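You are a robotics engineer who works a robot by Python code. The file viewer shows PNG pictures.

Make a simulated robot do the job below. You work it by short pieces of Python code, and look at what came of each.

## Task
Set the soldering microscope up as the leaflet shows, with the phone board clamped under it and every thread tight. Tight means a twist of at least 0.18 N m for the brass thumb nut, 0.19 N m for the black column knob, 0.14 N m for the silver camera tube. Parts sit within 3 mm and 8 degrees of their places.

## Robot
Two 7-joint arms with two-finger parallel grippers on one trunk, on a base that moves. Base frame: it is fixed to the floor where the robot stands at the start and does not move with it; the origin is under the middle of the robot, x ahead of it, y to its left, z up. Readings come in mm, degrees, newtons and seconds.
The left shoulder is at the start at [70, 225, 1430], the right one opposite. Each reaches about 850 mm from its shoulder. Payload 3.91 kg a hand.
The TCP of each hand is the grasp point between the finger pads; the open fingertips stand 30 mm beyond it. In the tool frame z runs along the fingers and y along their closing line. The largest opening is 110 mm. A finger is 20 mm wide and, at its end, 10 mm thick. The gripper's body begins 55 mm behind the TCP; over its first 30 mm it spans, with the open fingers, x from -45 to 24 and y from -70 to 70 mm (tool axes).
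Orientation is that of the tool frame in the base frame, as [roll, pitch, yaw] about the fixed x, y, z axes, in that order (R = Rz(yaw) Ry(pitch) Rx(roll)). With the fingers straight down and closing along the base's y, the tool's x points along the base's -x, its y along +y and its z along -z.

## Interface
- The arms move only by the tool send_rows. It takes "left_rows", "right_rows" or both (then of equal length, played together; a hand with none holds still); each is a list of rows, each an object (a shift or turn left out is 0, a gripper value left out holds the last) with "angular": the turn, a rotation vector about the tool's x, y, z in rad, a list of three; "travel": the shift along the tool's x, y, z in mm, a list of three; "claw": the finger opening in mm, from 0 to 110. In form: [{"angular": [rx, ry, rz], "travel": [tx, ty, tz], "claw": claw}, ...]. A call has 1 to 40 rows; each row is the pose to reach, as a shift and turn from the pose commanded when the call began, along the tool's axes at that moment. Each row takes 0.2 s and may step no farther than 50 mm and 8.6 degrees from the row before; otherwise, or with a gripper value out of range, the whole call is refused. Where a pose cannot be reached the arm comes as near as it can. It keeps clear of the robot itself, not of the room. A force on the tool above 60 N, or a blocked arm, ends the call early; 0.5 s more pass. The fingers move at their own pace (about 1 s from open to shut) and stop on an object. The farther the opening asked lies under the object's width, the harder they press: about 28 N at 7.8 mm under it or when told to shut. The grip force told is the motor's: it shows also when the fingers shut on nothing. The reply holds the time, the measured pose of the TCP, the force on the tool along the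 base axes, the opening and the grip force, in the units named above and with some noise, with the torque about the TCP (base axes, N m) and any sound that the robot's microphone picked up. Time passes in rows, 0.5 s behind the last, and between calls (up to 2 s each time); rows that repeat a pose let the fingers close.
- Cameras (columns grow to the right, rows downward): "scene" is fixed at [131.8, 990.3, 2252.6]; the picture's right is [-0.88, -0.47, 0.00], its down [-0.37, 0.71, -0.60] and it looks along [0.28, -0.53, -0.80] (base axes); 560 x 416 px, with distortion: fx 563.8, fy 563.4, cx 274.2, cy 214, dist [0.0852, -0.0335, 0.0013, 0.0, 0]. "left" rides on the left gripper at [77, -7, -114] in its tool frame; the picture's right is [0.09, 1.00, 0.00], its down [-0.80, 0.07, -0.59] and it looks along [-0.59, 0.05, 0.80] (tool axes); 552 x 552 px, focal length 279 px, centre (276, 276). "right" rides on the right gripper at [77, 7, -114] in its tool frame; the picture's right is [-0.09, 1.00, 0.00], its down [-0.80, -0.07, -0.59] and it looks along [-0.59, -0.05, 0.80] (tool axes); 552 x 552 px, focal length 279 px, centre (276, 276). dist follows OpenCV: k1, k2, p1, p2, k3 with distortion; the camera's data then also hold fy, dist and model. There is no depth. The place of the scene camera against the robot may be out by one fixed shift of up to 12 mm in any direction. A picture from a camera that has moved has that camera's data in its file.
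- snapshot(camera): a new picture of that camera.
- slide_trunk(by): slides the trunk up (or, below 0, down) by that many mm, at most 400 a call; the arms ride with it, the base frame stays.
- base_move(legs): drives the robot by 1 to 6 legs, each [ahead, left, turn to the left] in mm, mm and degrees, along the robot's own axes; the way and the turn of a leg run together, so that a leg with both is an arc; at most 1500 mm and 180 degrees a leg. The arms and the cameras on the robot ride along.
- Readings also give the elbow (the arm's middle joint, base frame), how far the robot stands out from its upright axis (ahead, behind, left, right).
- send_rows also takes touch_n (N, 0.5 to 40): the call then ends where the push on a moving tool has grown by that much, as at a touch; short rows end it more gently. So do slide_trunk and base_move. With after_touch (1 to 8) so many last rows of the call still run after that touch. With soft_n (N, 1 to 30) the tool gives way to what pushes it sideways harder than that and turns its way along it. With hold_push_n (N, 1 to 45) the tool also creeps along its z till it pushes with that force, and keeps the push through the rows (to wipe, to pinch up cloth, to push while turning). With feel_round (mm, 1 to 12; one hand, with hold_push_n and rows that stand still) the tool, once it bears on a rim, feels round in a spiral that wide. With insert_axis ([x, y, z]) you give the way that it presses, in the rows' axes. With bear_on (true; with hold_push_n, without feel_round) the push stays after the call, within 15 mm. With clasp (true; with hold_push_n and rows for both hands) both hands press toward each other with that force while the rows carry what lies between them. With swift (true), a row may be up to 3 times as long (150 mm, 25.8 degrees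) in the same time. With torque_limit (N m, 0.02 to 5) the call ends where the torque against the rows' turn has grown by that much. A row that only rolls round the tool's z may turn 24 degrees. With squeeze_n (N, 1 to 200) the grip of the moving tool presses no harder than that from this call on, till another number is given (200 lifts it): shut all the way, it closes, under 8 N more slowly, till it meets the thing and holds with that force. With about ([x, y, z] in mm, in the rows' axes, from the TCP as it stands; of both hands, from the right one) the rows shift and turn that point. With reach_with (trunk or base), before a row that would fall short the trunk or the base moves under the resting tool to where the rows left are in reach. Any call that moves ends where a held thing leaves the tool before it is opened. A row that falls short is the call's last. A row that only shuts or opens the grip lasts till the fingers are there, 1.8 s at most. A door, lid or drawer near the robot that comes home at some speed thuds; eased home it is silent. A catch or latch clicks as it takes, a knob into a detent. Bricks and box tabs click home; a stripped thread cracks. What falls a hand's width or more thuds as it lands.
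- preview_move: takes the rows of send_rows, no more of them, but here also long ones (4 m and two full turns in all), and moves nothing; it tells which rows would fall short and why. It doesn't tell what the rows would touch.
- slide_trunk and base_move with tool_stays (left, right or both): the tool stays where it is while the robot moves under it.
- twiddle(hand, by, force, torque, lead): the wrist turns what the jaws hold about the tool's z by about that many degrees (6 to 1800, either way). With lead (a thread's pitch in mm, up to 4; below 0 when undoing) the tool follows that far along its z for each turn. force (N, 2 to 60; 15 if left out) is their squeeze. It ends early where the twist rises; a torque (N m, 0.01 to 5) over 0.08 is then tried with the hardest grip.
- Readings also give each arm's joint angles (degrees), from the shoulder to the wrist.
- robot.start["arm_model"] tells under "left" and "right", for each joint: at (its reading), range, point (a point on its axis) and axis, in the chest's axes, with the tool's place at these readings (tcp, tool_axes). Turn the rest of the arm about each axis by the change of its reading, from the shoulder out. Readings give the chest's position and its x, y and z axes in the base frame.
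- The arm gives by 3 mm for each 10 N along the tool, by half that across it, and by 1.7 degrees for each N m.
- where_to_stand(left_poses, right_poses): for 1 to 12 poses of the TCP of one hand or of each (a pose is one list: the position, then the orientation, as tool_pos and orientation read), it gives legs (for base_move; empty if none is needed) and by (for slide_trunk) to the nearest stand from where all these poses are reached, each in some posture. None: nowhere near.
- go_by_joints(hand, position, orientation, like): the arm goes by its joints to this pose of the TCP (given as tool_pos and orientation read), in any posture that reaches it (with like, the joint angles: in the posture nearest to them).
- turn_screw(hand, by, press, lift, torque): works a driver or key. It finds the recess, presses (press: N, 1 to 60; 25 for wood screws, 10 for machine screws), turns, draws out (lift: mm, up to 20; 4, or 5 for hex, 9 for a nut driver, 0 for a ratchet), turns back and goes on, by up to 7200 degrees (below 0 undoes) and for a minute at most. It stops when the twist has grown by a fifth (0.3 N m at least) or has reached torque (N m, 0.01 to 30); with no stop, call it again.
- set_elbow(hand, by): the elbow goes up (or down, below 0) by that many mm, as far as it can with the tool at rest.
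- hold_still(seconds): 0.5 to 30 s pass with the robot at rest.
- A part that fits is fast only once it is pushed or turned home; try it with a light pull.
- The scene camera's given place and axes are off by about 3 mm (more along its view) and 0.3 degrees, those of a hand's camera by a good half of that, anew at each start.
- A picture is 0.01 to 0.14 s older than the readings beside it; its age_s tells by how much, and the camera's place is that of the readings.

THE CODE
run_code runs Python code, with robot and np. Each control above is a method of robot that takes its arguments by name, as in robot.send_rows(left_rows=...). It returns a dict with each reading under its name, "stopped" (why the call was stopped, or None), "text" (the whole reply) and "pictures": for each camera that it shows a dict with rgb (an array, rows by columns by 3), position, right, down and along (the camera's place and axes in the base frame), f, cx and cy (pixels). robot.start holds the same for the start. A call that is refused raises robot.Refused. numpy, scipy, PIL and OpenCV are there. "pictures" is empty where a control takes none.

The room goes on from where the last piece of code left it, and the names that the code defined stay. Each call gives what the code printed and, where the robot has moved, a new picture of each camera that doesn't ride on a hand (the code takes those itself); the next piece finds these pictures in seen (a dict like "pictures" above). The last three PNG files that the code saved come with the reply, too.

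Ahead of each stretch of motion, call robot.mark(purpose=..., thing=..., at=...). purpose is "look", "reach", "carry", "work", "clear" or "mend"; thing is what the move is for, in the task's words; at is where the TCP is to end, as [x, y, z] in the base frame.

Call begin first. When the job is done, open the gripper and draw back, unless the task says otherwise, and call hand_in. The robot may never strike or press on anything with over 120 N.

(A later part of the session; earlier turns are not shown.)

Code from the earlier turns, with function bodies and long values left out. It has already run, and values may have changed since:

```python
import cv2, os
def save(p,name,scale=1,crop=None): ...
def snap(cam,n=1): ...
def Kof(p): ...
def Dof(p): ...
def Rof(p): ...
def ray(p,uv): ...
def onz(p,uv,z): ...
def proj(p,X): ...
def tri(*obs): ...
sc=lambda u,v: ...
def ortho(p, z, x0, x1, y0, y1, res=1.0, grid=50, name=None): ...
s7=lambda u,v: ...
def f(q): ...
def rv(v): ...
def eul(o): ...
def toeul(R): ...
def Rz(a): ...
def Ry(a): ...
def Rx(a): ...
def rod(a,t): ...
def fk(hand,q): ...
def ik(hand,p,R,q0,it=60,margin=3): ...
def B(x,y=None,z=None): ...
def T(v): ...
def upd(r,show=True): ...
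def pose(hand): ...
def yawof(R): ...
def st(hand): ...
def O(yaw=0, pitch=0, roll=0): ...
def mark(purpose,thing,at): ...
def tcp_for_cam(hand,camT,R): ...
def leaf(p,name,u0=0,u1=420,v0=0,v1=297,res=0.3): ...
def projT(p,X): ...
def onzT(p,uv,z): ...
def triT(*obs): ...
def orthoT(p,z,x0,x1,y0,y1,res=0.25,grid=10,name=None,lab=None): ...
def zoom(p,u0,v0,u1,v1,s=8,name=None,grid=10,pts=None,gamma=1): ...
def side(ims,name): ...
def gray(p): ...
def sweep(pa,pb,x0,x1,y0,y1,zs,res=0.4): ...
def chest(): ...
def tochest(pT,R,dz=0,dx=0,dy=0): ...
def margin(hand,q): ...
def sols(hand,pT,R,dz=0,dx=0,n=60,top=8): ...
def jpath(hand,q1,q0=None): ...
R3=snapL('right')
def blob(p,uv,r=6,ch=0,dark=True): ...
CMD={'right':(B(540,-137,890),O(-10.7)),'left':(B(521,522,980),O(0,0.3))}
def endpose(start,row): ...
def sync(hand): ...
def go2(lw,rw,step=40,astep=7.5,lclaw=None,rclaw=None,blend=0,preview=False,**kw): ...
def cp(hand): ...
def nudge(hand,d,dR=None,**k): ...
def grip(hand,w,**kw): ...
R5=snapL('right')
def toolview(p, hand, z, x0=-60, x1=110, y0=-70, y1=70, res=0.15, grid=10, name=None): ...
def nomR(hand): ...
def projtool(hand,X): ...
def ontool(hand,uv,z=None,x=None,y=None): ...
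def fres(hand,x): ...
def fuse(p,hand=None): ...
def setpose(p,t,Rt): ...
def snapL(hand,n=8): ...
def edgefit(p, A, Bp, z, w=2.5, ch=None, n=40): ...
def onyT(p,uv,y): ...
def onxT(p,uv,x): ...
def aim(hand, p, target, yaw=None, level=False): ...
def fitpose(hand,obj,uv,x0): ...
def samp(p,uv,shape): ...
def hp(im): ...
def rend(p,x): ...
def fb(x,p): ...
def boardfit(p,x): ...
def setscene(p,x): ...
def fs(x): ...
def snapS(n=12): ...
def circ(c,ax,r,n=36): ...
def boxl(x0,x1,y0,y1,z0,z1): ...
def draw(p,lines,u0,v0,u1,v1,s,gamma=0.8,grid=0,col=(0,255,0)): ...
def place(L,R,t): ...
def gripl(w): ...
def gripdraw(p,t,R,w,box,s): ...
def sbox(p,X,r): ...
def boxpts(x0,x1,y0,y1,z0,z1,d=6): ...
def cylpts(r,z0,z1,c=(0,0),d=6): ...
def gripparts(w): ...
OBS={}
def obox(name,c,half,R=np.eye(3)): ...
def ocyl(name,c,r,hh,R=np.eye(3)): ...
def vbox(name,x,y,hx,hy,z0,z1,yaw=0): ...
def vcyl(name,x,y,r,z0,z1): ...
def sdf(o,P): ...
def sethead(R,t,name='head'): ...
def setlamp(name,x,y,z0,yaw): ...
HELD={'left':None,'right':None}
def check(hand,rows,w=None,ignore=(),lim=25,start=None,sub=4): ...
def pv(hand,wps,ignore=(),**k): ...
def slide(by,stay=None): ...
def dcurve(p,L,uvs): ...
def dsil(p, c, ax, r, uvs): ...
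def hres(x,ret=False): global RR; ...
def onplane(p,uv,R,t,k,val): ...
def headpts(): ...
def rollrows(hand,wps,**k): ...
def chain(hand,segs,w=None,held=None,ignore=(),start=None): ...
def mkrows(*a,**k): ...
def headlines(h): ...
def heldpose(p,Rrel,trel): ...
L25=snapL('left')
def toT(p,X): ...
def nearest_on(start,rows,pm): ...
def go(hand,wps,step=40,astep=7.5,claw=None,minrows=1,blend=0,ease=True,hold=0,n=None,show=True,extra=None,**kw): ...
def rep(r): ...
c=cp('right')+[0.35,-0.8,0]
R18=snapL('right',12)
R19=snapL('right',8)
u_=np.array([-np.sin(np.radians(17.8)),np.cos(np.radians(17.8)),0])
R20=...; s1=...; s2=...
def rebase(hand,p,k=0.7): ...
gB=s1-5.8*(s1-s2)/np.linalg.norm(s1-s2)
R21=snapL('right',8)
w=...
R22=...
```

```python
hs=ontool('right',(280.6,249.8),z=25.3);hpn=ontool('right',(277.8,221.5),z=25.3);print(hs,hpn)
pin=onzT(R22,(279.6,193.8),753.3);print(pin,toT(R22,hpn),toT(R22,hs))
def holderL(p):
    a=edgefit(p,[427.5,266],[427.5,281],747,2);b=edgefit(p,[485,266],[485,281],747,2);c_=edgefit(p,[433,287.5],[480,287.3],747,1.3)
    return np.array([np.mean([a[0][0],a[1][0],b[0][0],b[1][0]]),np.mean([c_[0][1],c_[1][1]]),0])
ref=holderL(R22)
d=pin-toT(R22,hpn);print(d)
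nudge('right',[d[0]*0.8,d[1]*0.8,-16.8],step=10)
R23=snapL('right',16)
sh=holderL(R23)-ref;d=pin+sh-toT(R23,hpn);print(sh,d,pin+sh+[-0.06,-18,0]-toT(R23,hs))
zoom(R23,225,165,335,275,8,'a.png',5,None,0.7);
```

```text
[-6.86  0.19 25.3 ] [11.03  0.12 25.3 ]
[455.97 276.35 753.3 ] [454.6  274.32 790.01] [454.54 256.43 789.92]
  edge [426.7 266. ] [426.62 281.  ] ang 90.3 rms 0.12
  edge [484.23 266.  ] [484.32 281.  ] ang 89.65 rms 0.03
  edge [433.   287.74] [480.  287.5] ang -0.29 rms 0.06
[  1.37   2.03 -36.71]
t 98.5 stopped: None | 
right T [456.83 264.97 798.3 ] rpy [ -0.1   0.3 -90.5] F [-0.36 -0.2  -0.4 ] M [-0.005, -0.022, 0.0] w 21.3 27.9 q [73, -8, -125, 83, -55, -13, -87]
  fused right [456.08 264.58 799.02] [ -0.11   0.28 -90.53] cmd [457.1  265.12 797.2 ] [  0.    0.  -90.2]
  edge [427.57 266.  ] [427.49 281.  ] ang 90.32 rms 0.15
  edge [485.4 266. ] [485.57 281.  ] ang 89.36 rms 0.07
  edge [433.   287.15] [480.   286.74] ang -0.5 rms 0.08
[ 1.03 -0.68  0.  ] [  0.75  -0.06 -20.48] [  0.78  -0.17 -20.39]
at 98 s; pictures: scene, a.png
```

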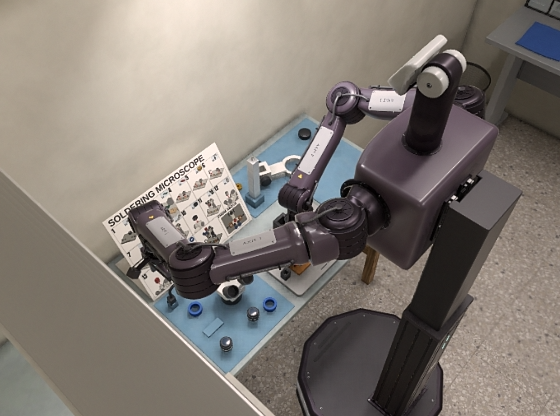

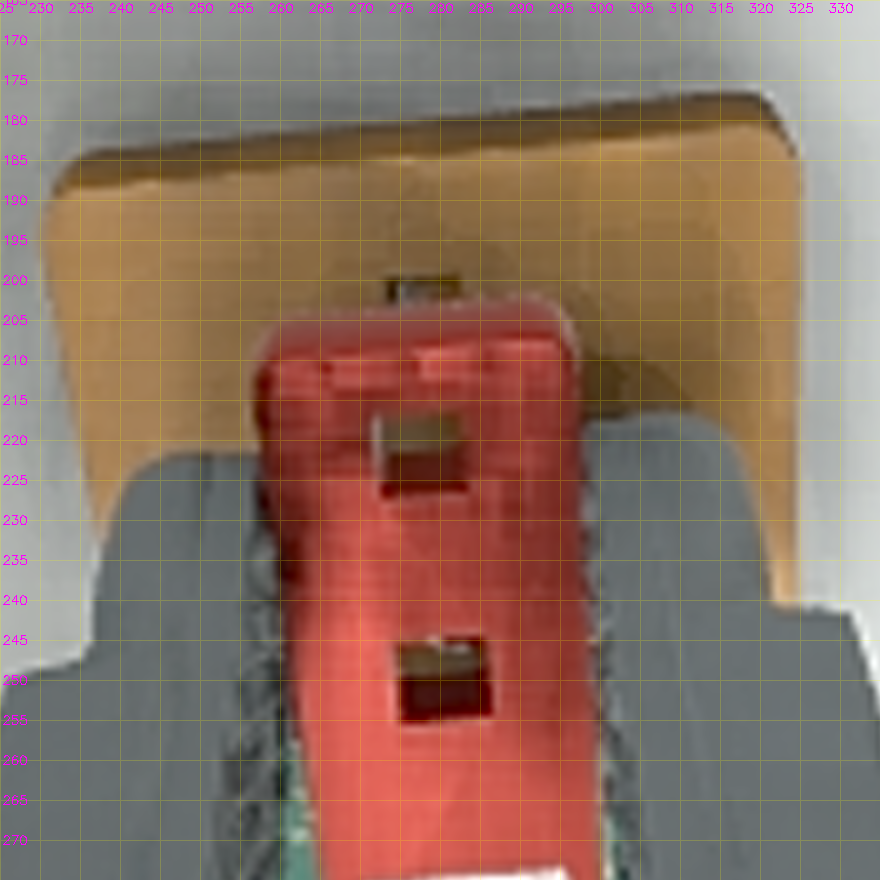

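```python
c=cp('right')+[0.65,-0.1,0]
r=go('right',[(c+[0,0,-1],None),([c[0],c[1],772.5],None)],step=2.0,ease=False,touch_n=6)
R24=snapL('right',16)
sh=holderL(R24)-ref;print(sh,pin+sh-toT(R24,hpn),pin+sh+[-0.06,-18,0]-toT(R24,hs))
zoom(R24,225,165,335,305,7,'a.png',5,None,0.7);
```

```text
t 100.9 stopped: stopped in row 10 (right hand): the force on the tool changed by as much as was asked; the commanded pose now lies on the row's line, as far along as the tool got | 
right T [455.97 263.92 785.3 ] rpy [ -0.    0.  -90.4] F [ 0.36  0.2  -0.9 ] M [-0.015, 0.017, 0.0] w 21.3 27.8 q [70, -8, -124, 80, -57, -15, -90]
  fused right [455.93 263.8  785.71] [  0.04  -0.09 -90.43] cmd [457.75 265.02 785.3 ] [  0.    0.  -90.2]
  edge [427.01 266.  ] [427.32 281.  ] ang 88.81 rms 0.12
  edge [484.33 266.  ] [484.77 281.  ] ang 88.3 rms 0.06
  edge [433.   287.14] [480.   286.88] ang -0.31 rms 0.15
[ 0.39 -0.61  0.  ] [ 0.21  0.94 -7.09] [ 0.2   0.84 -7.12]
at 101 s; pictures: scene, a.png
```

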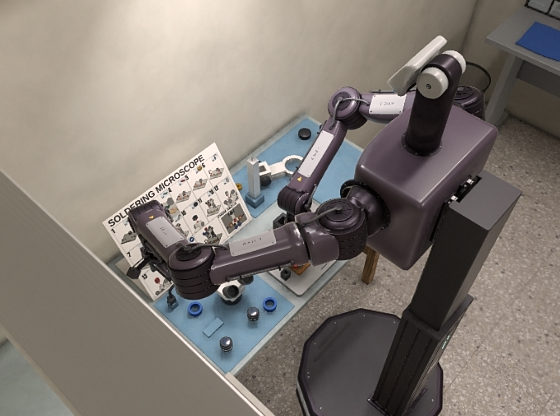

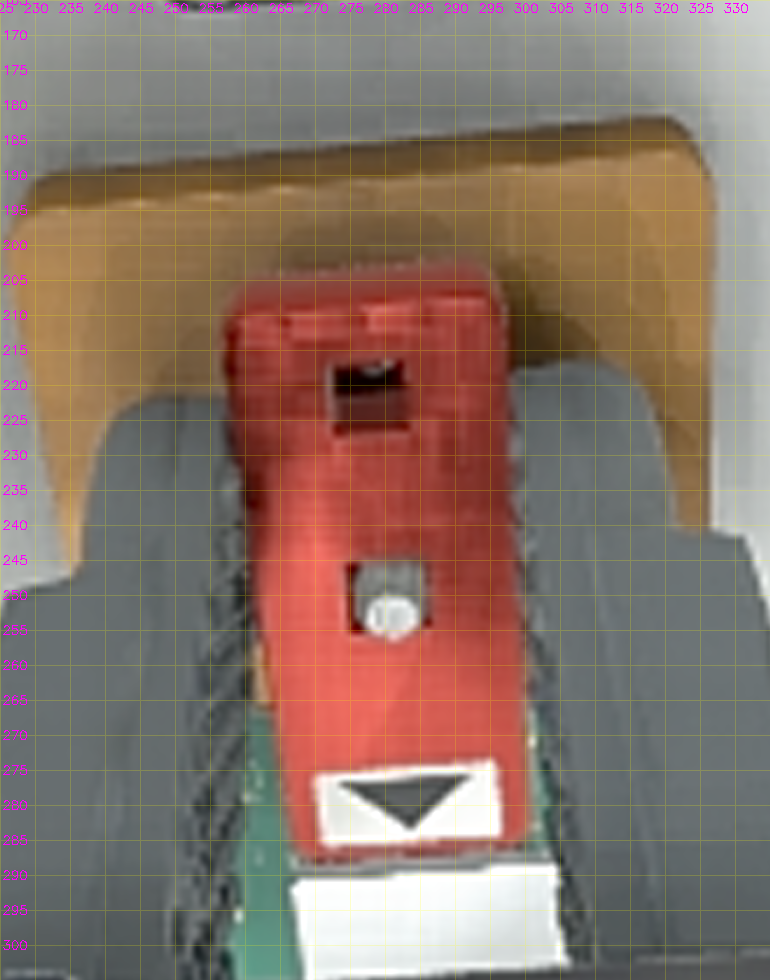

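```python
c=cp('right')+[0.15,0.9,0]
r=go('right',[(c,None),([c[0],c[1],773.0],None)],step=1.5,ease=False,touch_n=6)
R25=snapL('right',16)
sh=holderL(R25)-ref;print(sh,pin+sh-toT(R25,hpn))
zoom(R25,225,165,335,305,7,'a.png',5,None,0.7);
```

```text
t 103.1 stopped: stopped in row 9 (right hand): the force on the tool changed by as much as was asked; the commanded pose now lies on the row's line, as far along as the tool got | 
right T [458.64 265.15 777.8 ] rpy [ -0.   -0.1 -90.4] F [-0.16 -0.56 -0.9 ] M [0.0, 0.0, -0.01] w 21.3 27.8 q [69, -8, -124, 79, -56, -15, -91]
  fused right [457.42 264.87 778.61] [ -0.01  -0.16 -90.47] cmd [457.9  265.92 777.8 ] [  0.    0.  -90.2]
  edge [427.81 266.  ] [427.92 281.  ] ang 89.57 rms 0.1
  edge [485.25 266.  ] [485.23 281.  ] ang 90.07 rms 0.06
  edge [433.   287.34] [480.  287.1] ang -0.29 rms 0.14
[ 1.08 -0.41  0.  ] [-0.58  0.11  0.02]
at 103 s; pictures: scene, a.png
```

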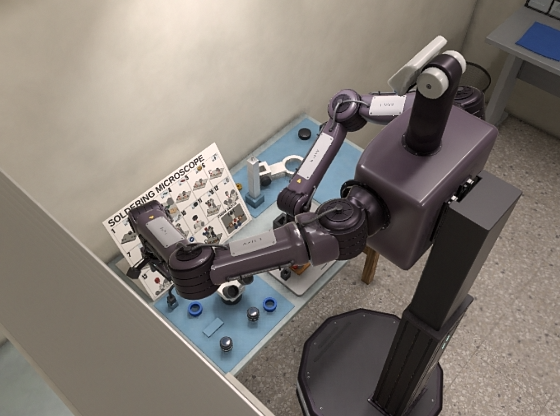

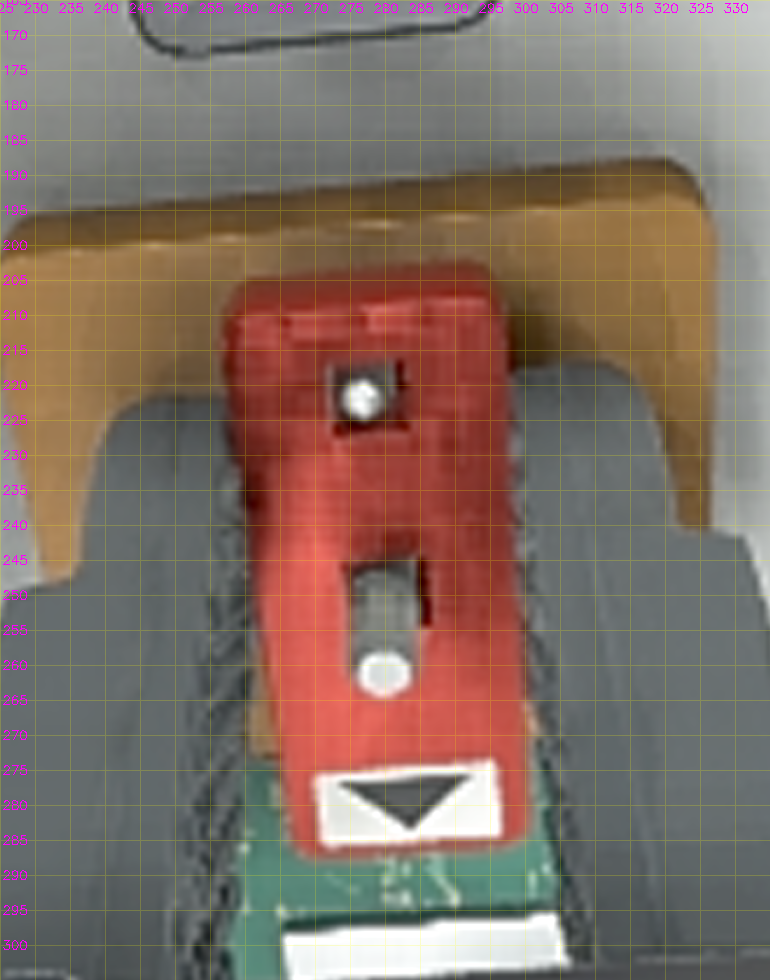

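```python
mark('clear','red clamp',[457,265,835])
grip('right',36);HELD['right']=None
R26=snapL('right',8);rebase('right',R26,0.6)
vbox('clamps',456.6,257,11,27,747,753.5)
w=[(cp('right')+[0,0,75],None),([475,-200,850],O(255),42),([480,-235,820],None),([480,-235,785],None)]
if pv('right',w,blend=35)>0.5:
    mark('reach','brass thumb nut',[480,-235,759])
    go('right',w,blend=35)
    R27=snapL('right',16)
    side([zoom(R27,220,160,340,280,5,None,10,None,0.8),zoom(R5,5,165,95,240,6,None,10,None,0.8),zoom(L25,270,0,330,45,8,None,5,None,0.8)],'a.png')
```

```text
t 104.0 stopped: None | 
right T [458.21 264.83 777.5 ] rpy [ -0.   -0.1 -90.4] F [ 0.17 -0.26 -0.1 ] M [-0.007, -0.012, -0.02] w 36.4 0.0 q [69, -8, -124, 79, -56, -15, -91]
  fused right [456.95 264.58 778.28] [ -0.02  -0.18 -90.48] cmd [457.9  265.92 777.8 ] [  0.    0.  -90.2]
17 rows: every row is in reach
clear: right [(5.9, 'fingers', 'holder', 'row 1/17'), (6.4, 'fingers', 'clamps', 'row 1/17'), (14.0, 'fingers', 'tube', 'row 17/17'), (14.3, 'fingers', 'studs', 'row 1/17'), (16.4, 'fingers', 'plate', 'row 1/17'), (18.5, 'fingers', 'nut1', 'row 17/17')]
t 107.9 stopped: None | 
right T [ 479.62 -236.42  783.3 ] rpy [  -0.1    0.3 -105. ] F [-1.23 -0.43 -0.4 ] M [-0.005, -0.022, -0.02] w 42.7 0.1 q [72, 72, -126, 93, -37, -7, -146]
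  fused right [ 478.36 -236.4   784.53] [  -0.09    0.26 -105.06] cmd [ 480. -235.  785.] [   0.    0. -105.]
at 108 s; pictures: scene, a.png
```

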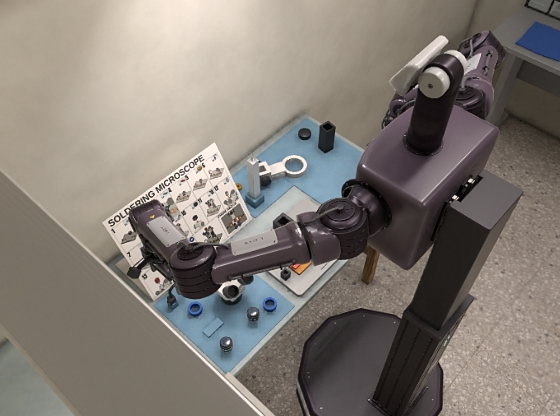

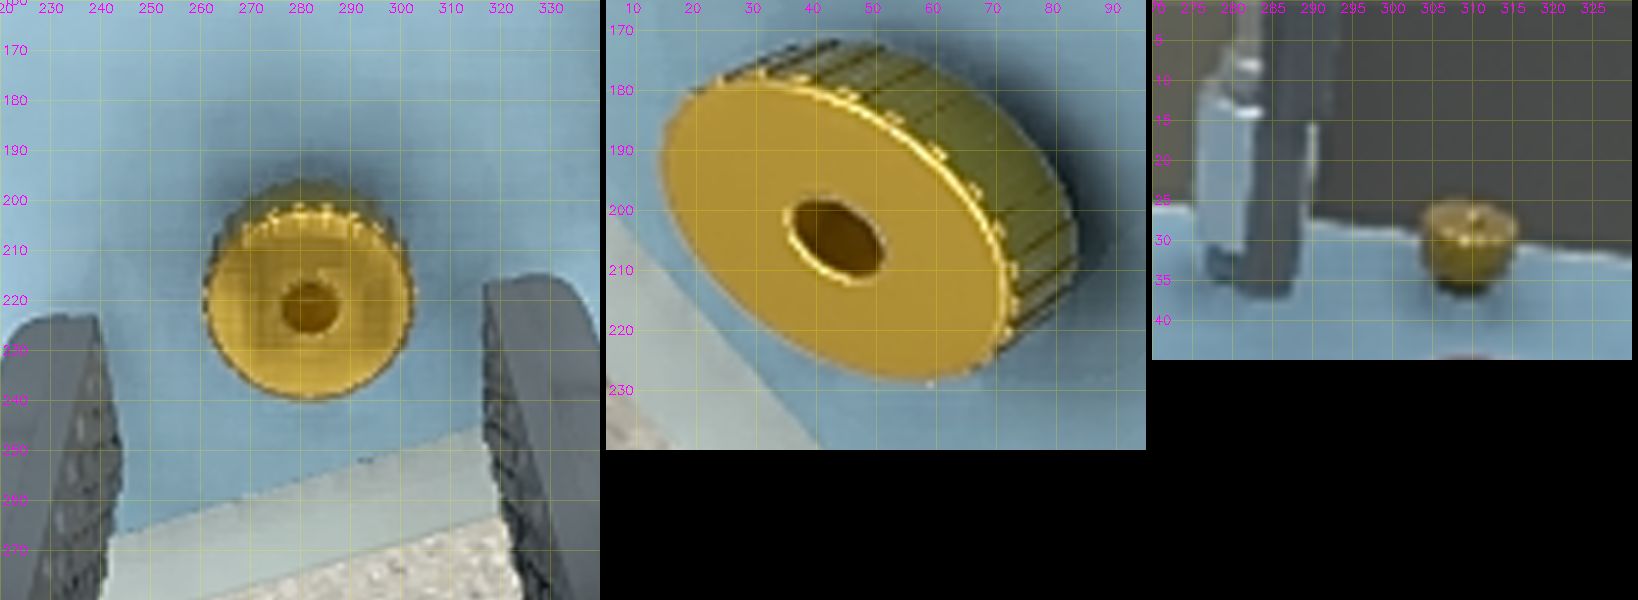

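```python
X,e=triT((R27,(281.8,221.2)),(R5,(43.7,205.3)),(R3,(151,137.5)));print(X,e)
zn=738.3
n1=onzT(R27,(281.8,221.2),zn);print(n1,onzT(R27,(260.5,221),zn),onzT(R27,(303,221),zn))
OBS.pop('nut1')
t_=aim('right',R27,[n1[0],n1[1],757.2])
go('right',[(t_+[0,0,12],None),(t_,None)],step=12,claw=38)
R28=snapL('right',16)
zoom(R28,235,210,325,300,9,'a.png',5,projtool('right',[[0,0,T(R28['ft'])[2]-zn]]),0.8);
```

```text
[ 480.52 -234.98  738.11] [0.6, 0.2, 0.6]
[ 480.42 -235.58  738.3 ] [ 468.02 -230.88  738.3 ] [ 492.85 -240.    738.3 ]
t 109.2 stopped: None | 
right T [ 481.31 -234.63  755.4 ] rpy [  -0.2    0.3 -105. ] F [0.09 0.44 0.  ] M [0.032, -0.002, -0.01] w 38.4 0.1 q [68, 68, -126, 88, -34, -6, -145]
  fused right [ 480.74 -234.77  757.18] [  -0.2     0.27 -105.04] cmd [ 482.06 -234.18  757.67] [   0.    0. -105.]
at 109 s; pictures: scene, a.png
```

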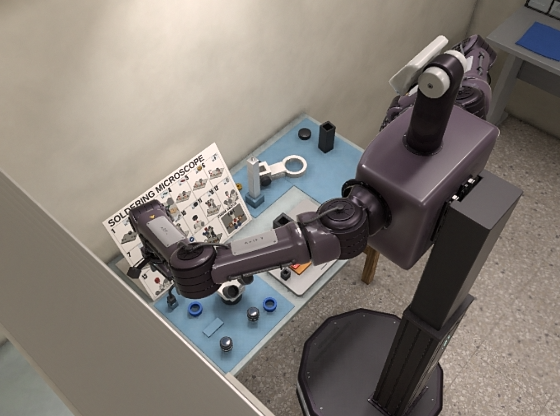

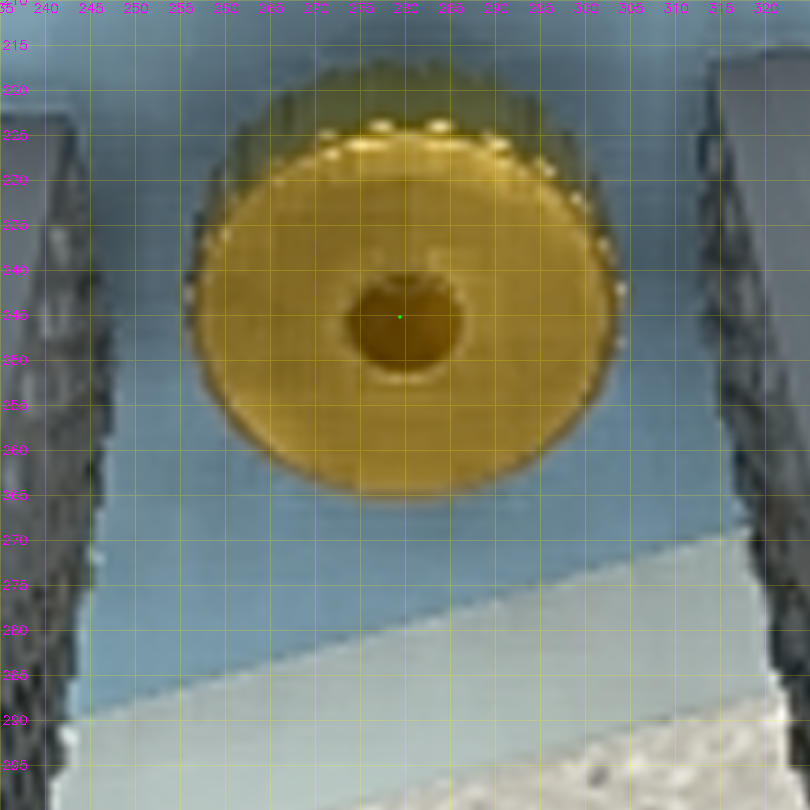

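```python
grip('right',0)
HELD['right']=cylpts(13,19,32,d=4)
rebase('right',R28,0.6)
w=[(cp('right')+[0,0,100],None),([458,100,862],O(290)),([455.9,121.8,850],None),([455.9,121.8,832],None)]
if pv('right',w,blend=35)>0.5:
    mark('carry','brass thumb nut',[455.9,121.8,797])
    go('right',w,blend=35)
    R29=snapL('right',16)
    zoom(R29,210,130,350,300,6.5,'a.png',5,projT(R29,[[455.9,121.8,765.2],[455.8,103.8,753.3]]),0.8);
```

```text
t 110.0 stopped: None | 
right T [ 481.24 -234.75  755.8 ] rpy [   0.     0.1 -105. ] F [ 0.44 -0.09  0.7 ] M [-0.026, -0.017, 0.01] w 24.6 28.3 q [68, 68, -126, 88, -34, -6, -145]
13 rows: every row is in reach
clear: right [(6.4, 'held', 'table', 'row 1/13'), (8.4, 'fingers', 'table', 'row 1/13'), (16.0, 'fingers', 'tube', 'row 1/13')]
t 113.1 stopped: None | 
right T [457.87 121.83 833.  ] rpy [ -0.2   0.3 -70. ] F [-0.05  0.19 -0.2 ] M [0.026, 0.017, -0.01] w 24.5 28.2 q [72, 25, -116, 108, -62, -25, -120]
  fused right [456.69 121.78 834.42] [ -0.2    0.29 -70.01] cmd [455.9 121.8 832. ] [  0.   0. -70.]
at 113 s; pictures: scene, a.png
```

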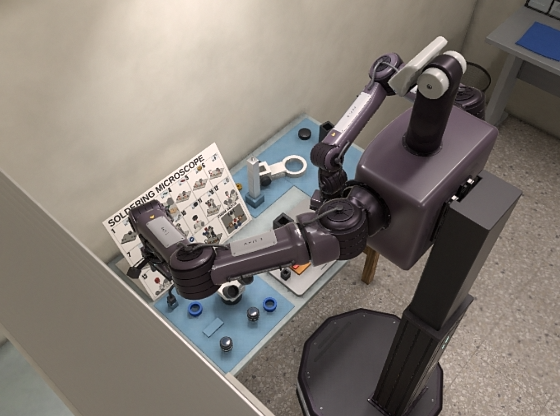

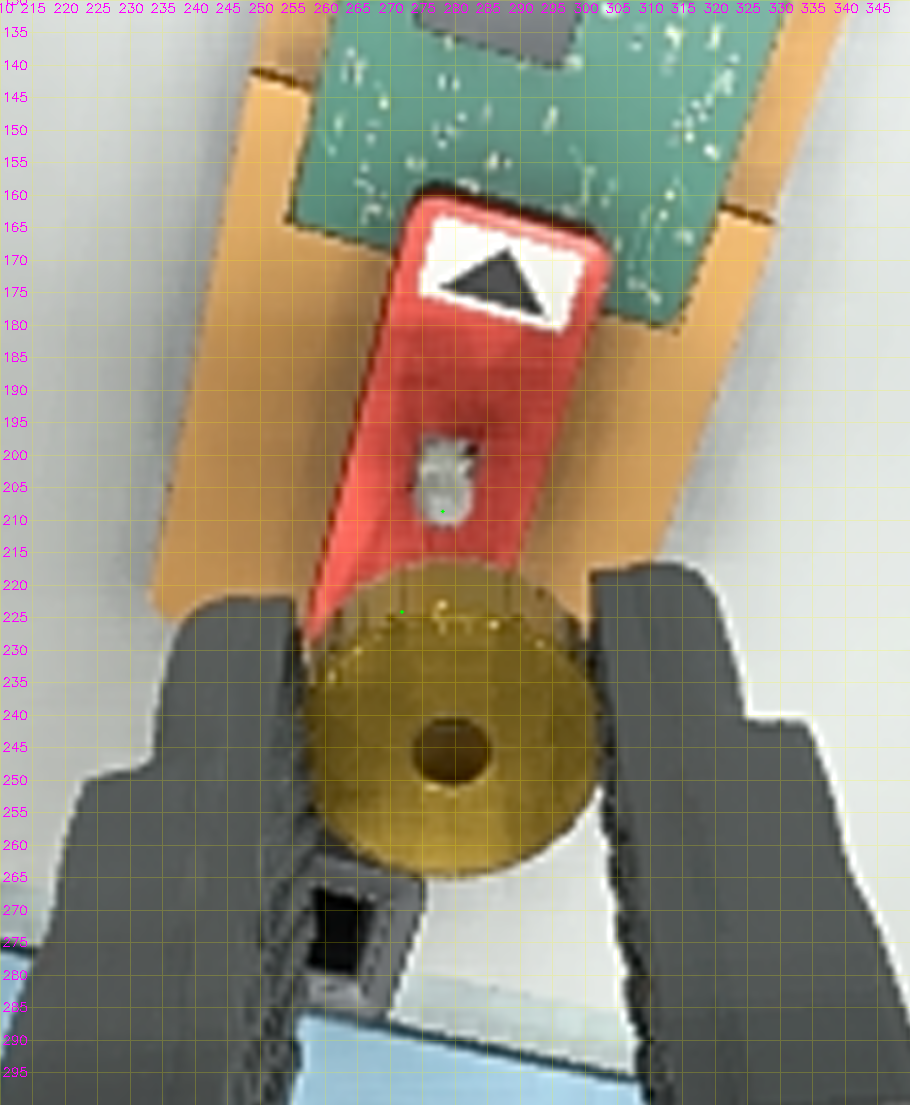

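```python
def reg(pa,pb,z,x0,x1,y0,y1,res=0.25,ch=0):
    a=orthoT(pa,z,x0,x1,y0,y1,res,0).astype(np.float32)[...,ch];b=orthoT(pb,z,x0,x1,y0,y1,res,0).astype(np.float32)[...,ch]
    W=np.eye(2,3,dtype=np.float32);cc,W=cv2.findTransformECC(a,b,W,cv2.MOTION_TRANSLATION,(3,200,1e-6),None,5)
    d=np.array([-W[1,2]*res,-W[0,2]*res,0]);print('  reg',round(cc,3),d);return d
stud=onzT(R29,(278.3,207.9),765.2);nb_=ontool('right',(279.4,245.6),z=18.9);nb_[2]=32;print(stud,nb_,toT(R29,nb_))
d=stud-toT(R29,nb_);print(d)
nudge('right',[d[0]*0.8,d[1]*0.8,-33.5],step=14)
R30=snapL('right',16)
sh=reg(R29,R30,746.5,425,487,150,190);d=stud+sh-toT(R30,nb_);print(d)
side([orthoT(p,746.5,410,500,100,200,0.15,10) for p in(R29,R30)],'a.png')
```

```text
[455.94 122.34 765.2 ] [-0.29 -0.02 32.  ] [456.61 121.62 802.42]
[ -0.67   0.72 -37.22]
t 114.2 stopped: None | 
right T [456.95 122.93 799.9 ] rpy [ -0.3   0.3 -70. ] F [ 0.18  0.88 -0.5 ] M [-0.003, 0.01, 0.0] w 24.5 27.6 q [68, 23, -118, 102, -57, -26, -124]
  fused right [456.79 122.34 799.96] [ -0.29   0.31 -70.04] cmd [455.36 122.38 798.5 ] [  0.   0. -70.]
  reg 0.983 [ 0.59 -1.01  0.  ]
[-0.14 -0.83 -2.76]
at 114 s; pictures: scene, a.png
```

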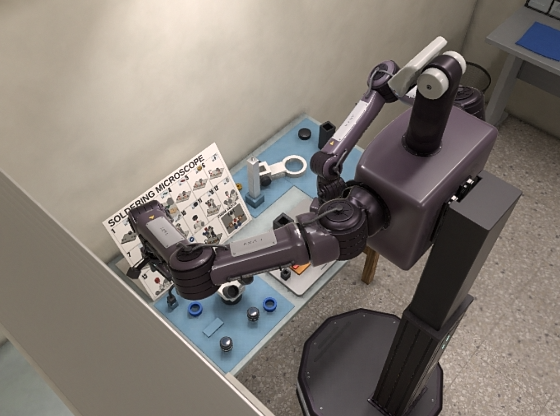

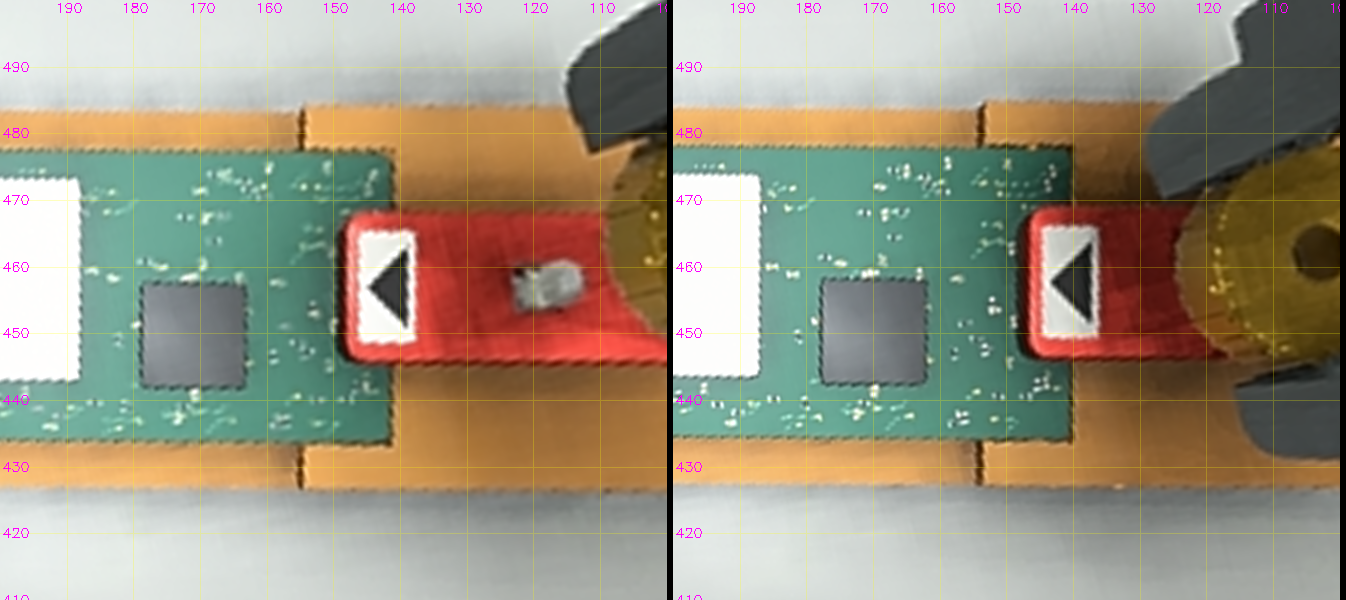

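```python
c=cp('right')+[-0.15,-0.9,0]
r=go('right',[(c+[0,0,-0.8],None),(c+[0,0,-15],None)],step=1.2,ease=False,touch_n=4)
R31=snapL('right',16)
sh=reg(R29,R31,746.5,425,487,152,190);d=stud+sh-toT(R31,nb_);print(d)
zoom(R31,235,180,325,300,7,'a.png',5,None,0.7);
```

```text
t 116.3 stopped: stopped in row 8 (right hand): the force on the tool changed by as much as was asked; the commanded pose now lies on the row's line, as far along as the tool got | 
right T [456.3  121.51 790.7 ] rpy [ -0.2   0.3 -70. ] F [-0.51 -0.03 -0.6 ] M [0.015, -0.017, -0.01] w 24.5 27.5 q [68, 23, -119, 101, -56, -27, -125]
  fused right [455.7  121.02 791.84] [ -0.23   0.26 -70.04] cmd [455.21 121.48 790.7 ] [  0.   0. -70.]
  reg 0.985 [-0.09 -1.38  0.  ]
[0.24 0.12 5.36]
at 116 s; pictures: scene, a.png
```

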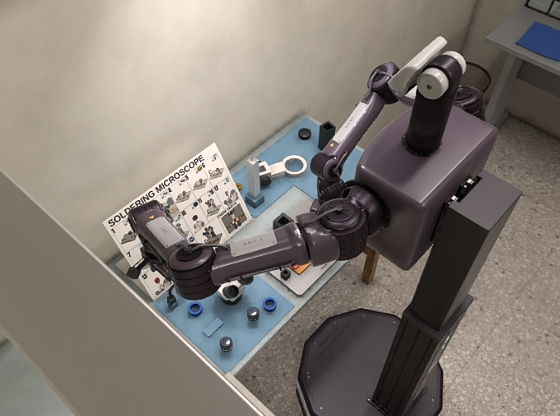

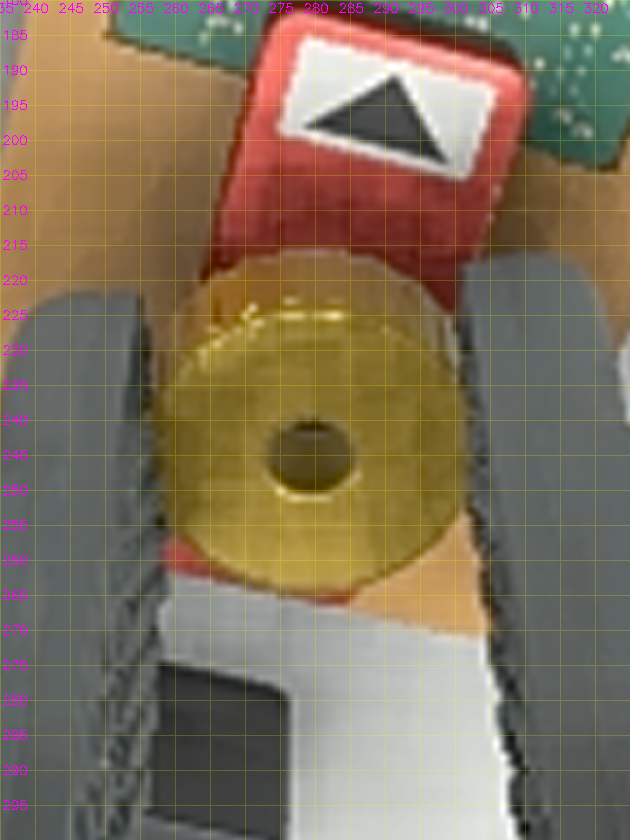

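```python
def roll(hand,deg,stepdeg=20,lead=0,**kw):
    n=int(np.ceil(abs(deg)/stepdeg));rows=[{'angular':[0,0,float(np.radians(deg*(i+1)/n))],'travel':[0,0,float(lead*deg*(i+1)/n/360)]} for i in range(n)]
    r=upd(robot.send_rows(**{hand+'_rows':rows},**kw));st(hand)
    y=yawof(pose(hand)[1])[2];CMD[hand]=(pose(hand)[0],O(y));return r
mark('work','brass thumb nut',[455.9,121.8,785])
r=roll('right',270,18,hold_push_n=4,torque_limit=0.15)
R32=snapL('right',16)
zoom(R32,195,140,365,300,6,'a.png',5,None,0.7);
```

```text
t 119.7 stopped: None | 
right T [455.75 122.4  791.4 ] rpy [-0.2 -0.1 20. ] F [-0.2   0.36  2.2 ] M [0.068, -0.023, 0.04] w 24.5 27.7 q [22, 26, -61, 96, -80, -58, 118]
  fused right [455.96 122.   791.6 ] [-0.15 -0.13 19.94] cmd [455.75 122.4  791.4 ] [ 0.  0. 20.]
at 120 s; pictures: scene, a.png
```

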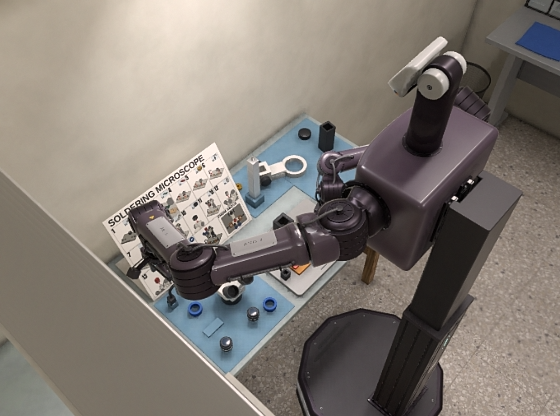

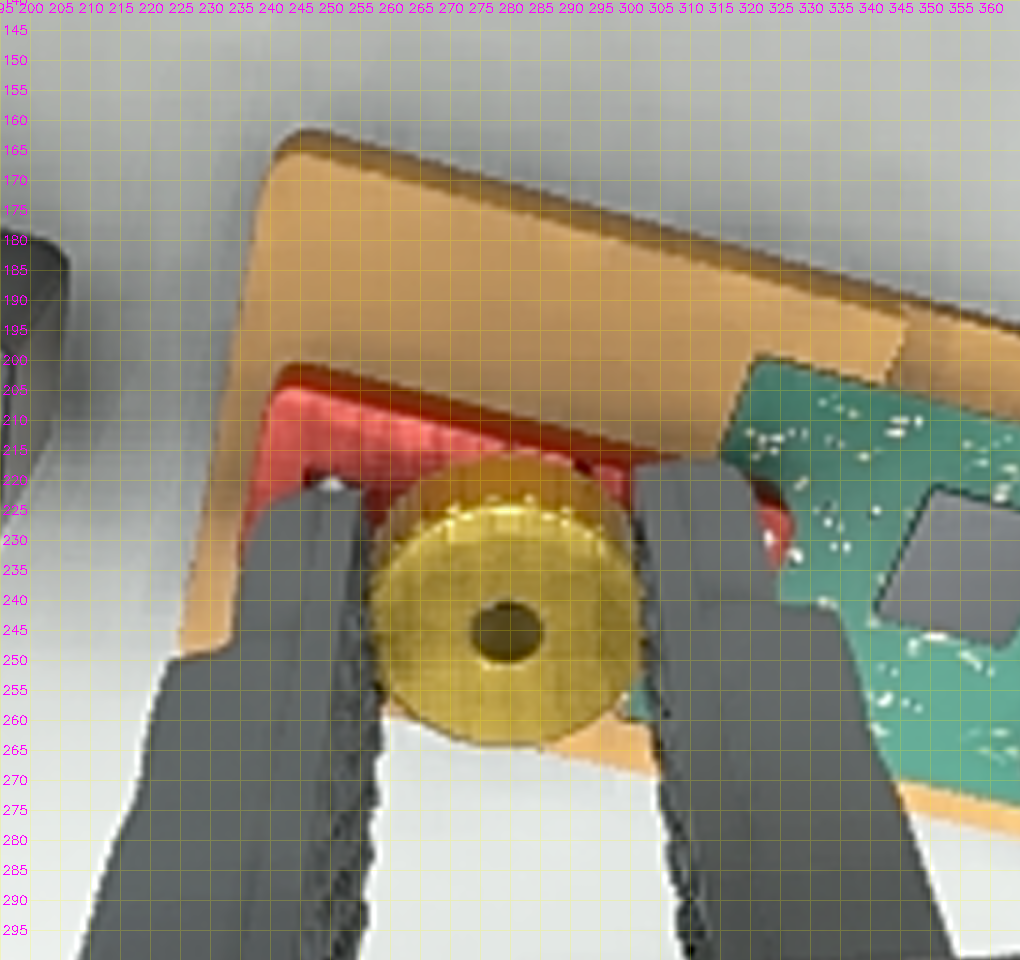

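```python
r=upd(robot.twiddle(hand='right',by=720,force=15,torque=0.24,lead=1.0));st('right');print(r['text'][-600:])
R33=snapL('right',16)
zoom(R33,195,140,365,300,6,'a.png',5,None,0.7);
```

```text
t 161.0 stopped: None | fingers rolled: 720.0 strokes: 5
right T [455.83 122.11 788.7 ] rpy [  -0.    -0.4 -160.6] F [0.76 1.03 0.2 ] M [0.0, 0.0, 0.0] w 38.6 0.1 q [-12, 3, -41, 98, 67, -84, 134]
os: [471.9, 0.8, 788.7]
right_orientation: [-180.0, 0.4, 4.5]
right_force: [1.0, 0.8, 0.2]
right_mean force: [-0.29, -0.06, -0.79]
right_torque: [0.0, 0.0, 0.0]
right_grip_width: 38.6
right_gripper_force: 0.1
right_joint angles: [-11.5, 2.7, -40.8, 98.0, 66.8, -84.1, 134.3]
right_elbow: [158.4, -72.1, 1019.8]
trunk travel left (down, up): [-812.0, 128.0]
robot x, y, heading: [192.2, 152.8, -14.8]
stands out: [555.0, 265.0, 545.0, 292.0]
chest position: [197.5, 149.0, 1315.9]
chest axes: [[0.966, -0.2584, -0.003], [0.2584, 0.966, -0.0017], [0.0033, 0.0009, 1.0]]
fingers rolled: 720.0
strokes: 5
  fused right [455.76 121.63 790.24] [   0.02   -0.44 -160.57] cmd [455.75 122.4  791.4 ] [ 0.  0. 20.]
at 161 s; pictures: scene, a.png
```

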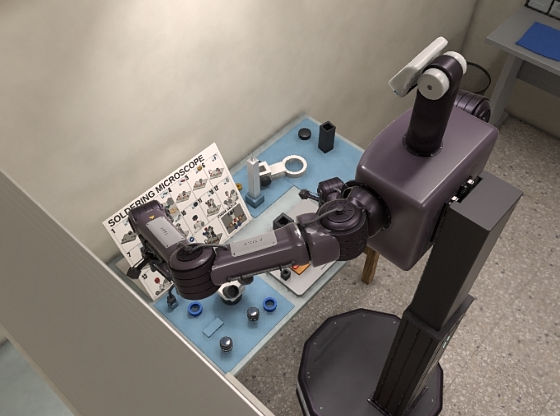

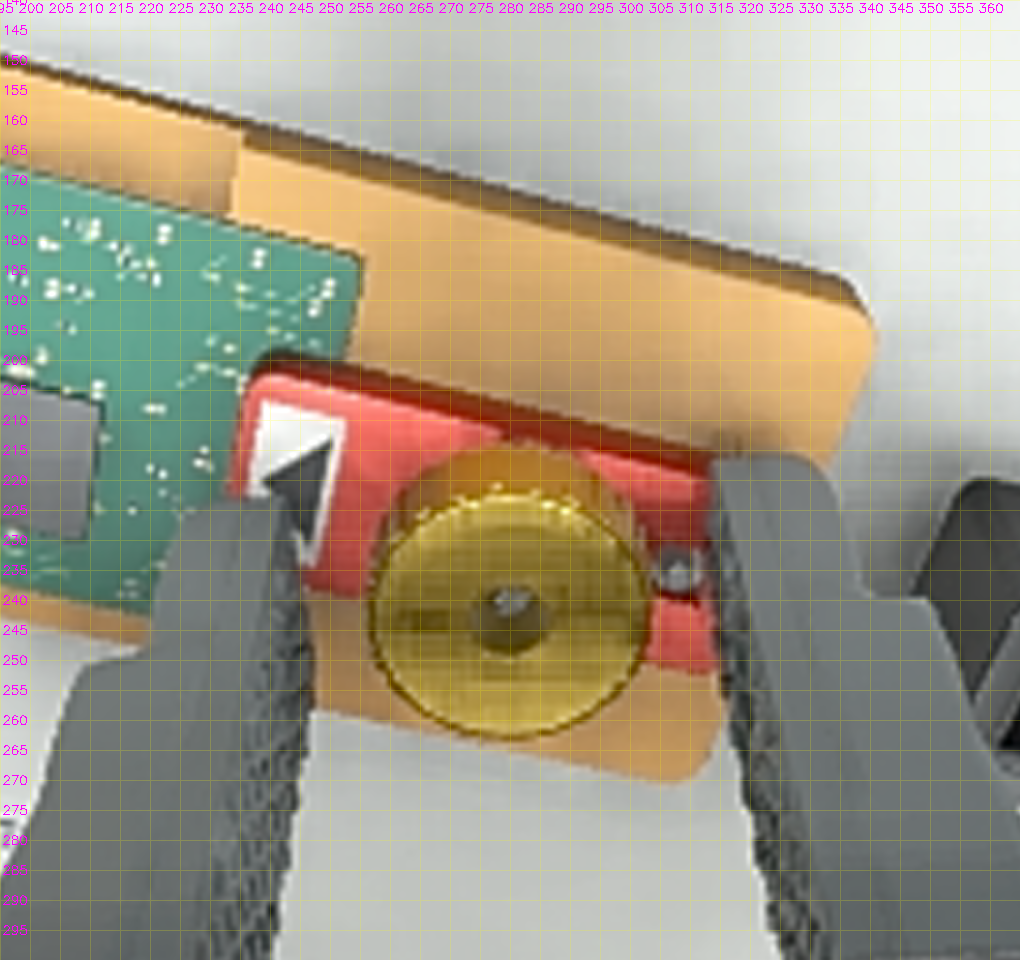

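```python
r=upd(robot.twiddle(hand='right',by=900,force=15,torque=0.24,lead=1.5));st('right');print(r['text'][-300:])
R34=snapL('right',16)
zoom(R34,195,140,365,300,6,'a.png',5,None,0.7);
```

```text
t 206.7 stopped: the twist at the wrist rose to the torque asked for | fingers rolled: 466.0 strokes: 5 stopped: the twist at the wrist rose to the torque asked for
right T [456.65 122.13 787.5 ] rpy [ -0.6   0.1 -88. ] F [ 0.06 -0.61  0.6 ] M [0.024, -0.014, -0.02] w 39.5 0.0 q [-16, 8, -35, 103, 21, -86, 103]
 x, y, heading: [192.2, 152.8, -14.8]
stands out: [555.0, 265.0, 545.0, 323.0]
chest position: [197.6, 150.2, 1318.1]
chest axes: [[0.966, -0.2584, -0.0029], [0.2584, 0.966, -0.0016], [0.0032, 0.0008, 1.0]]
fingers rolled: 466.0
strokes: 5
stopped: the twist at the wrist rose to the torque asked for
  fused right [456.71 122.12 788.28] [ -0.64   0.09 -88.02] cmd [455.75 122.4  791.4 ] [ 0.  0. 20.]
at 207 s; pictures: scene, a.png
```

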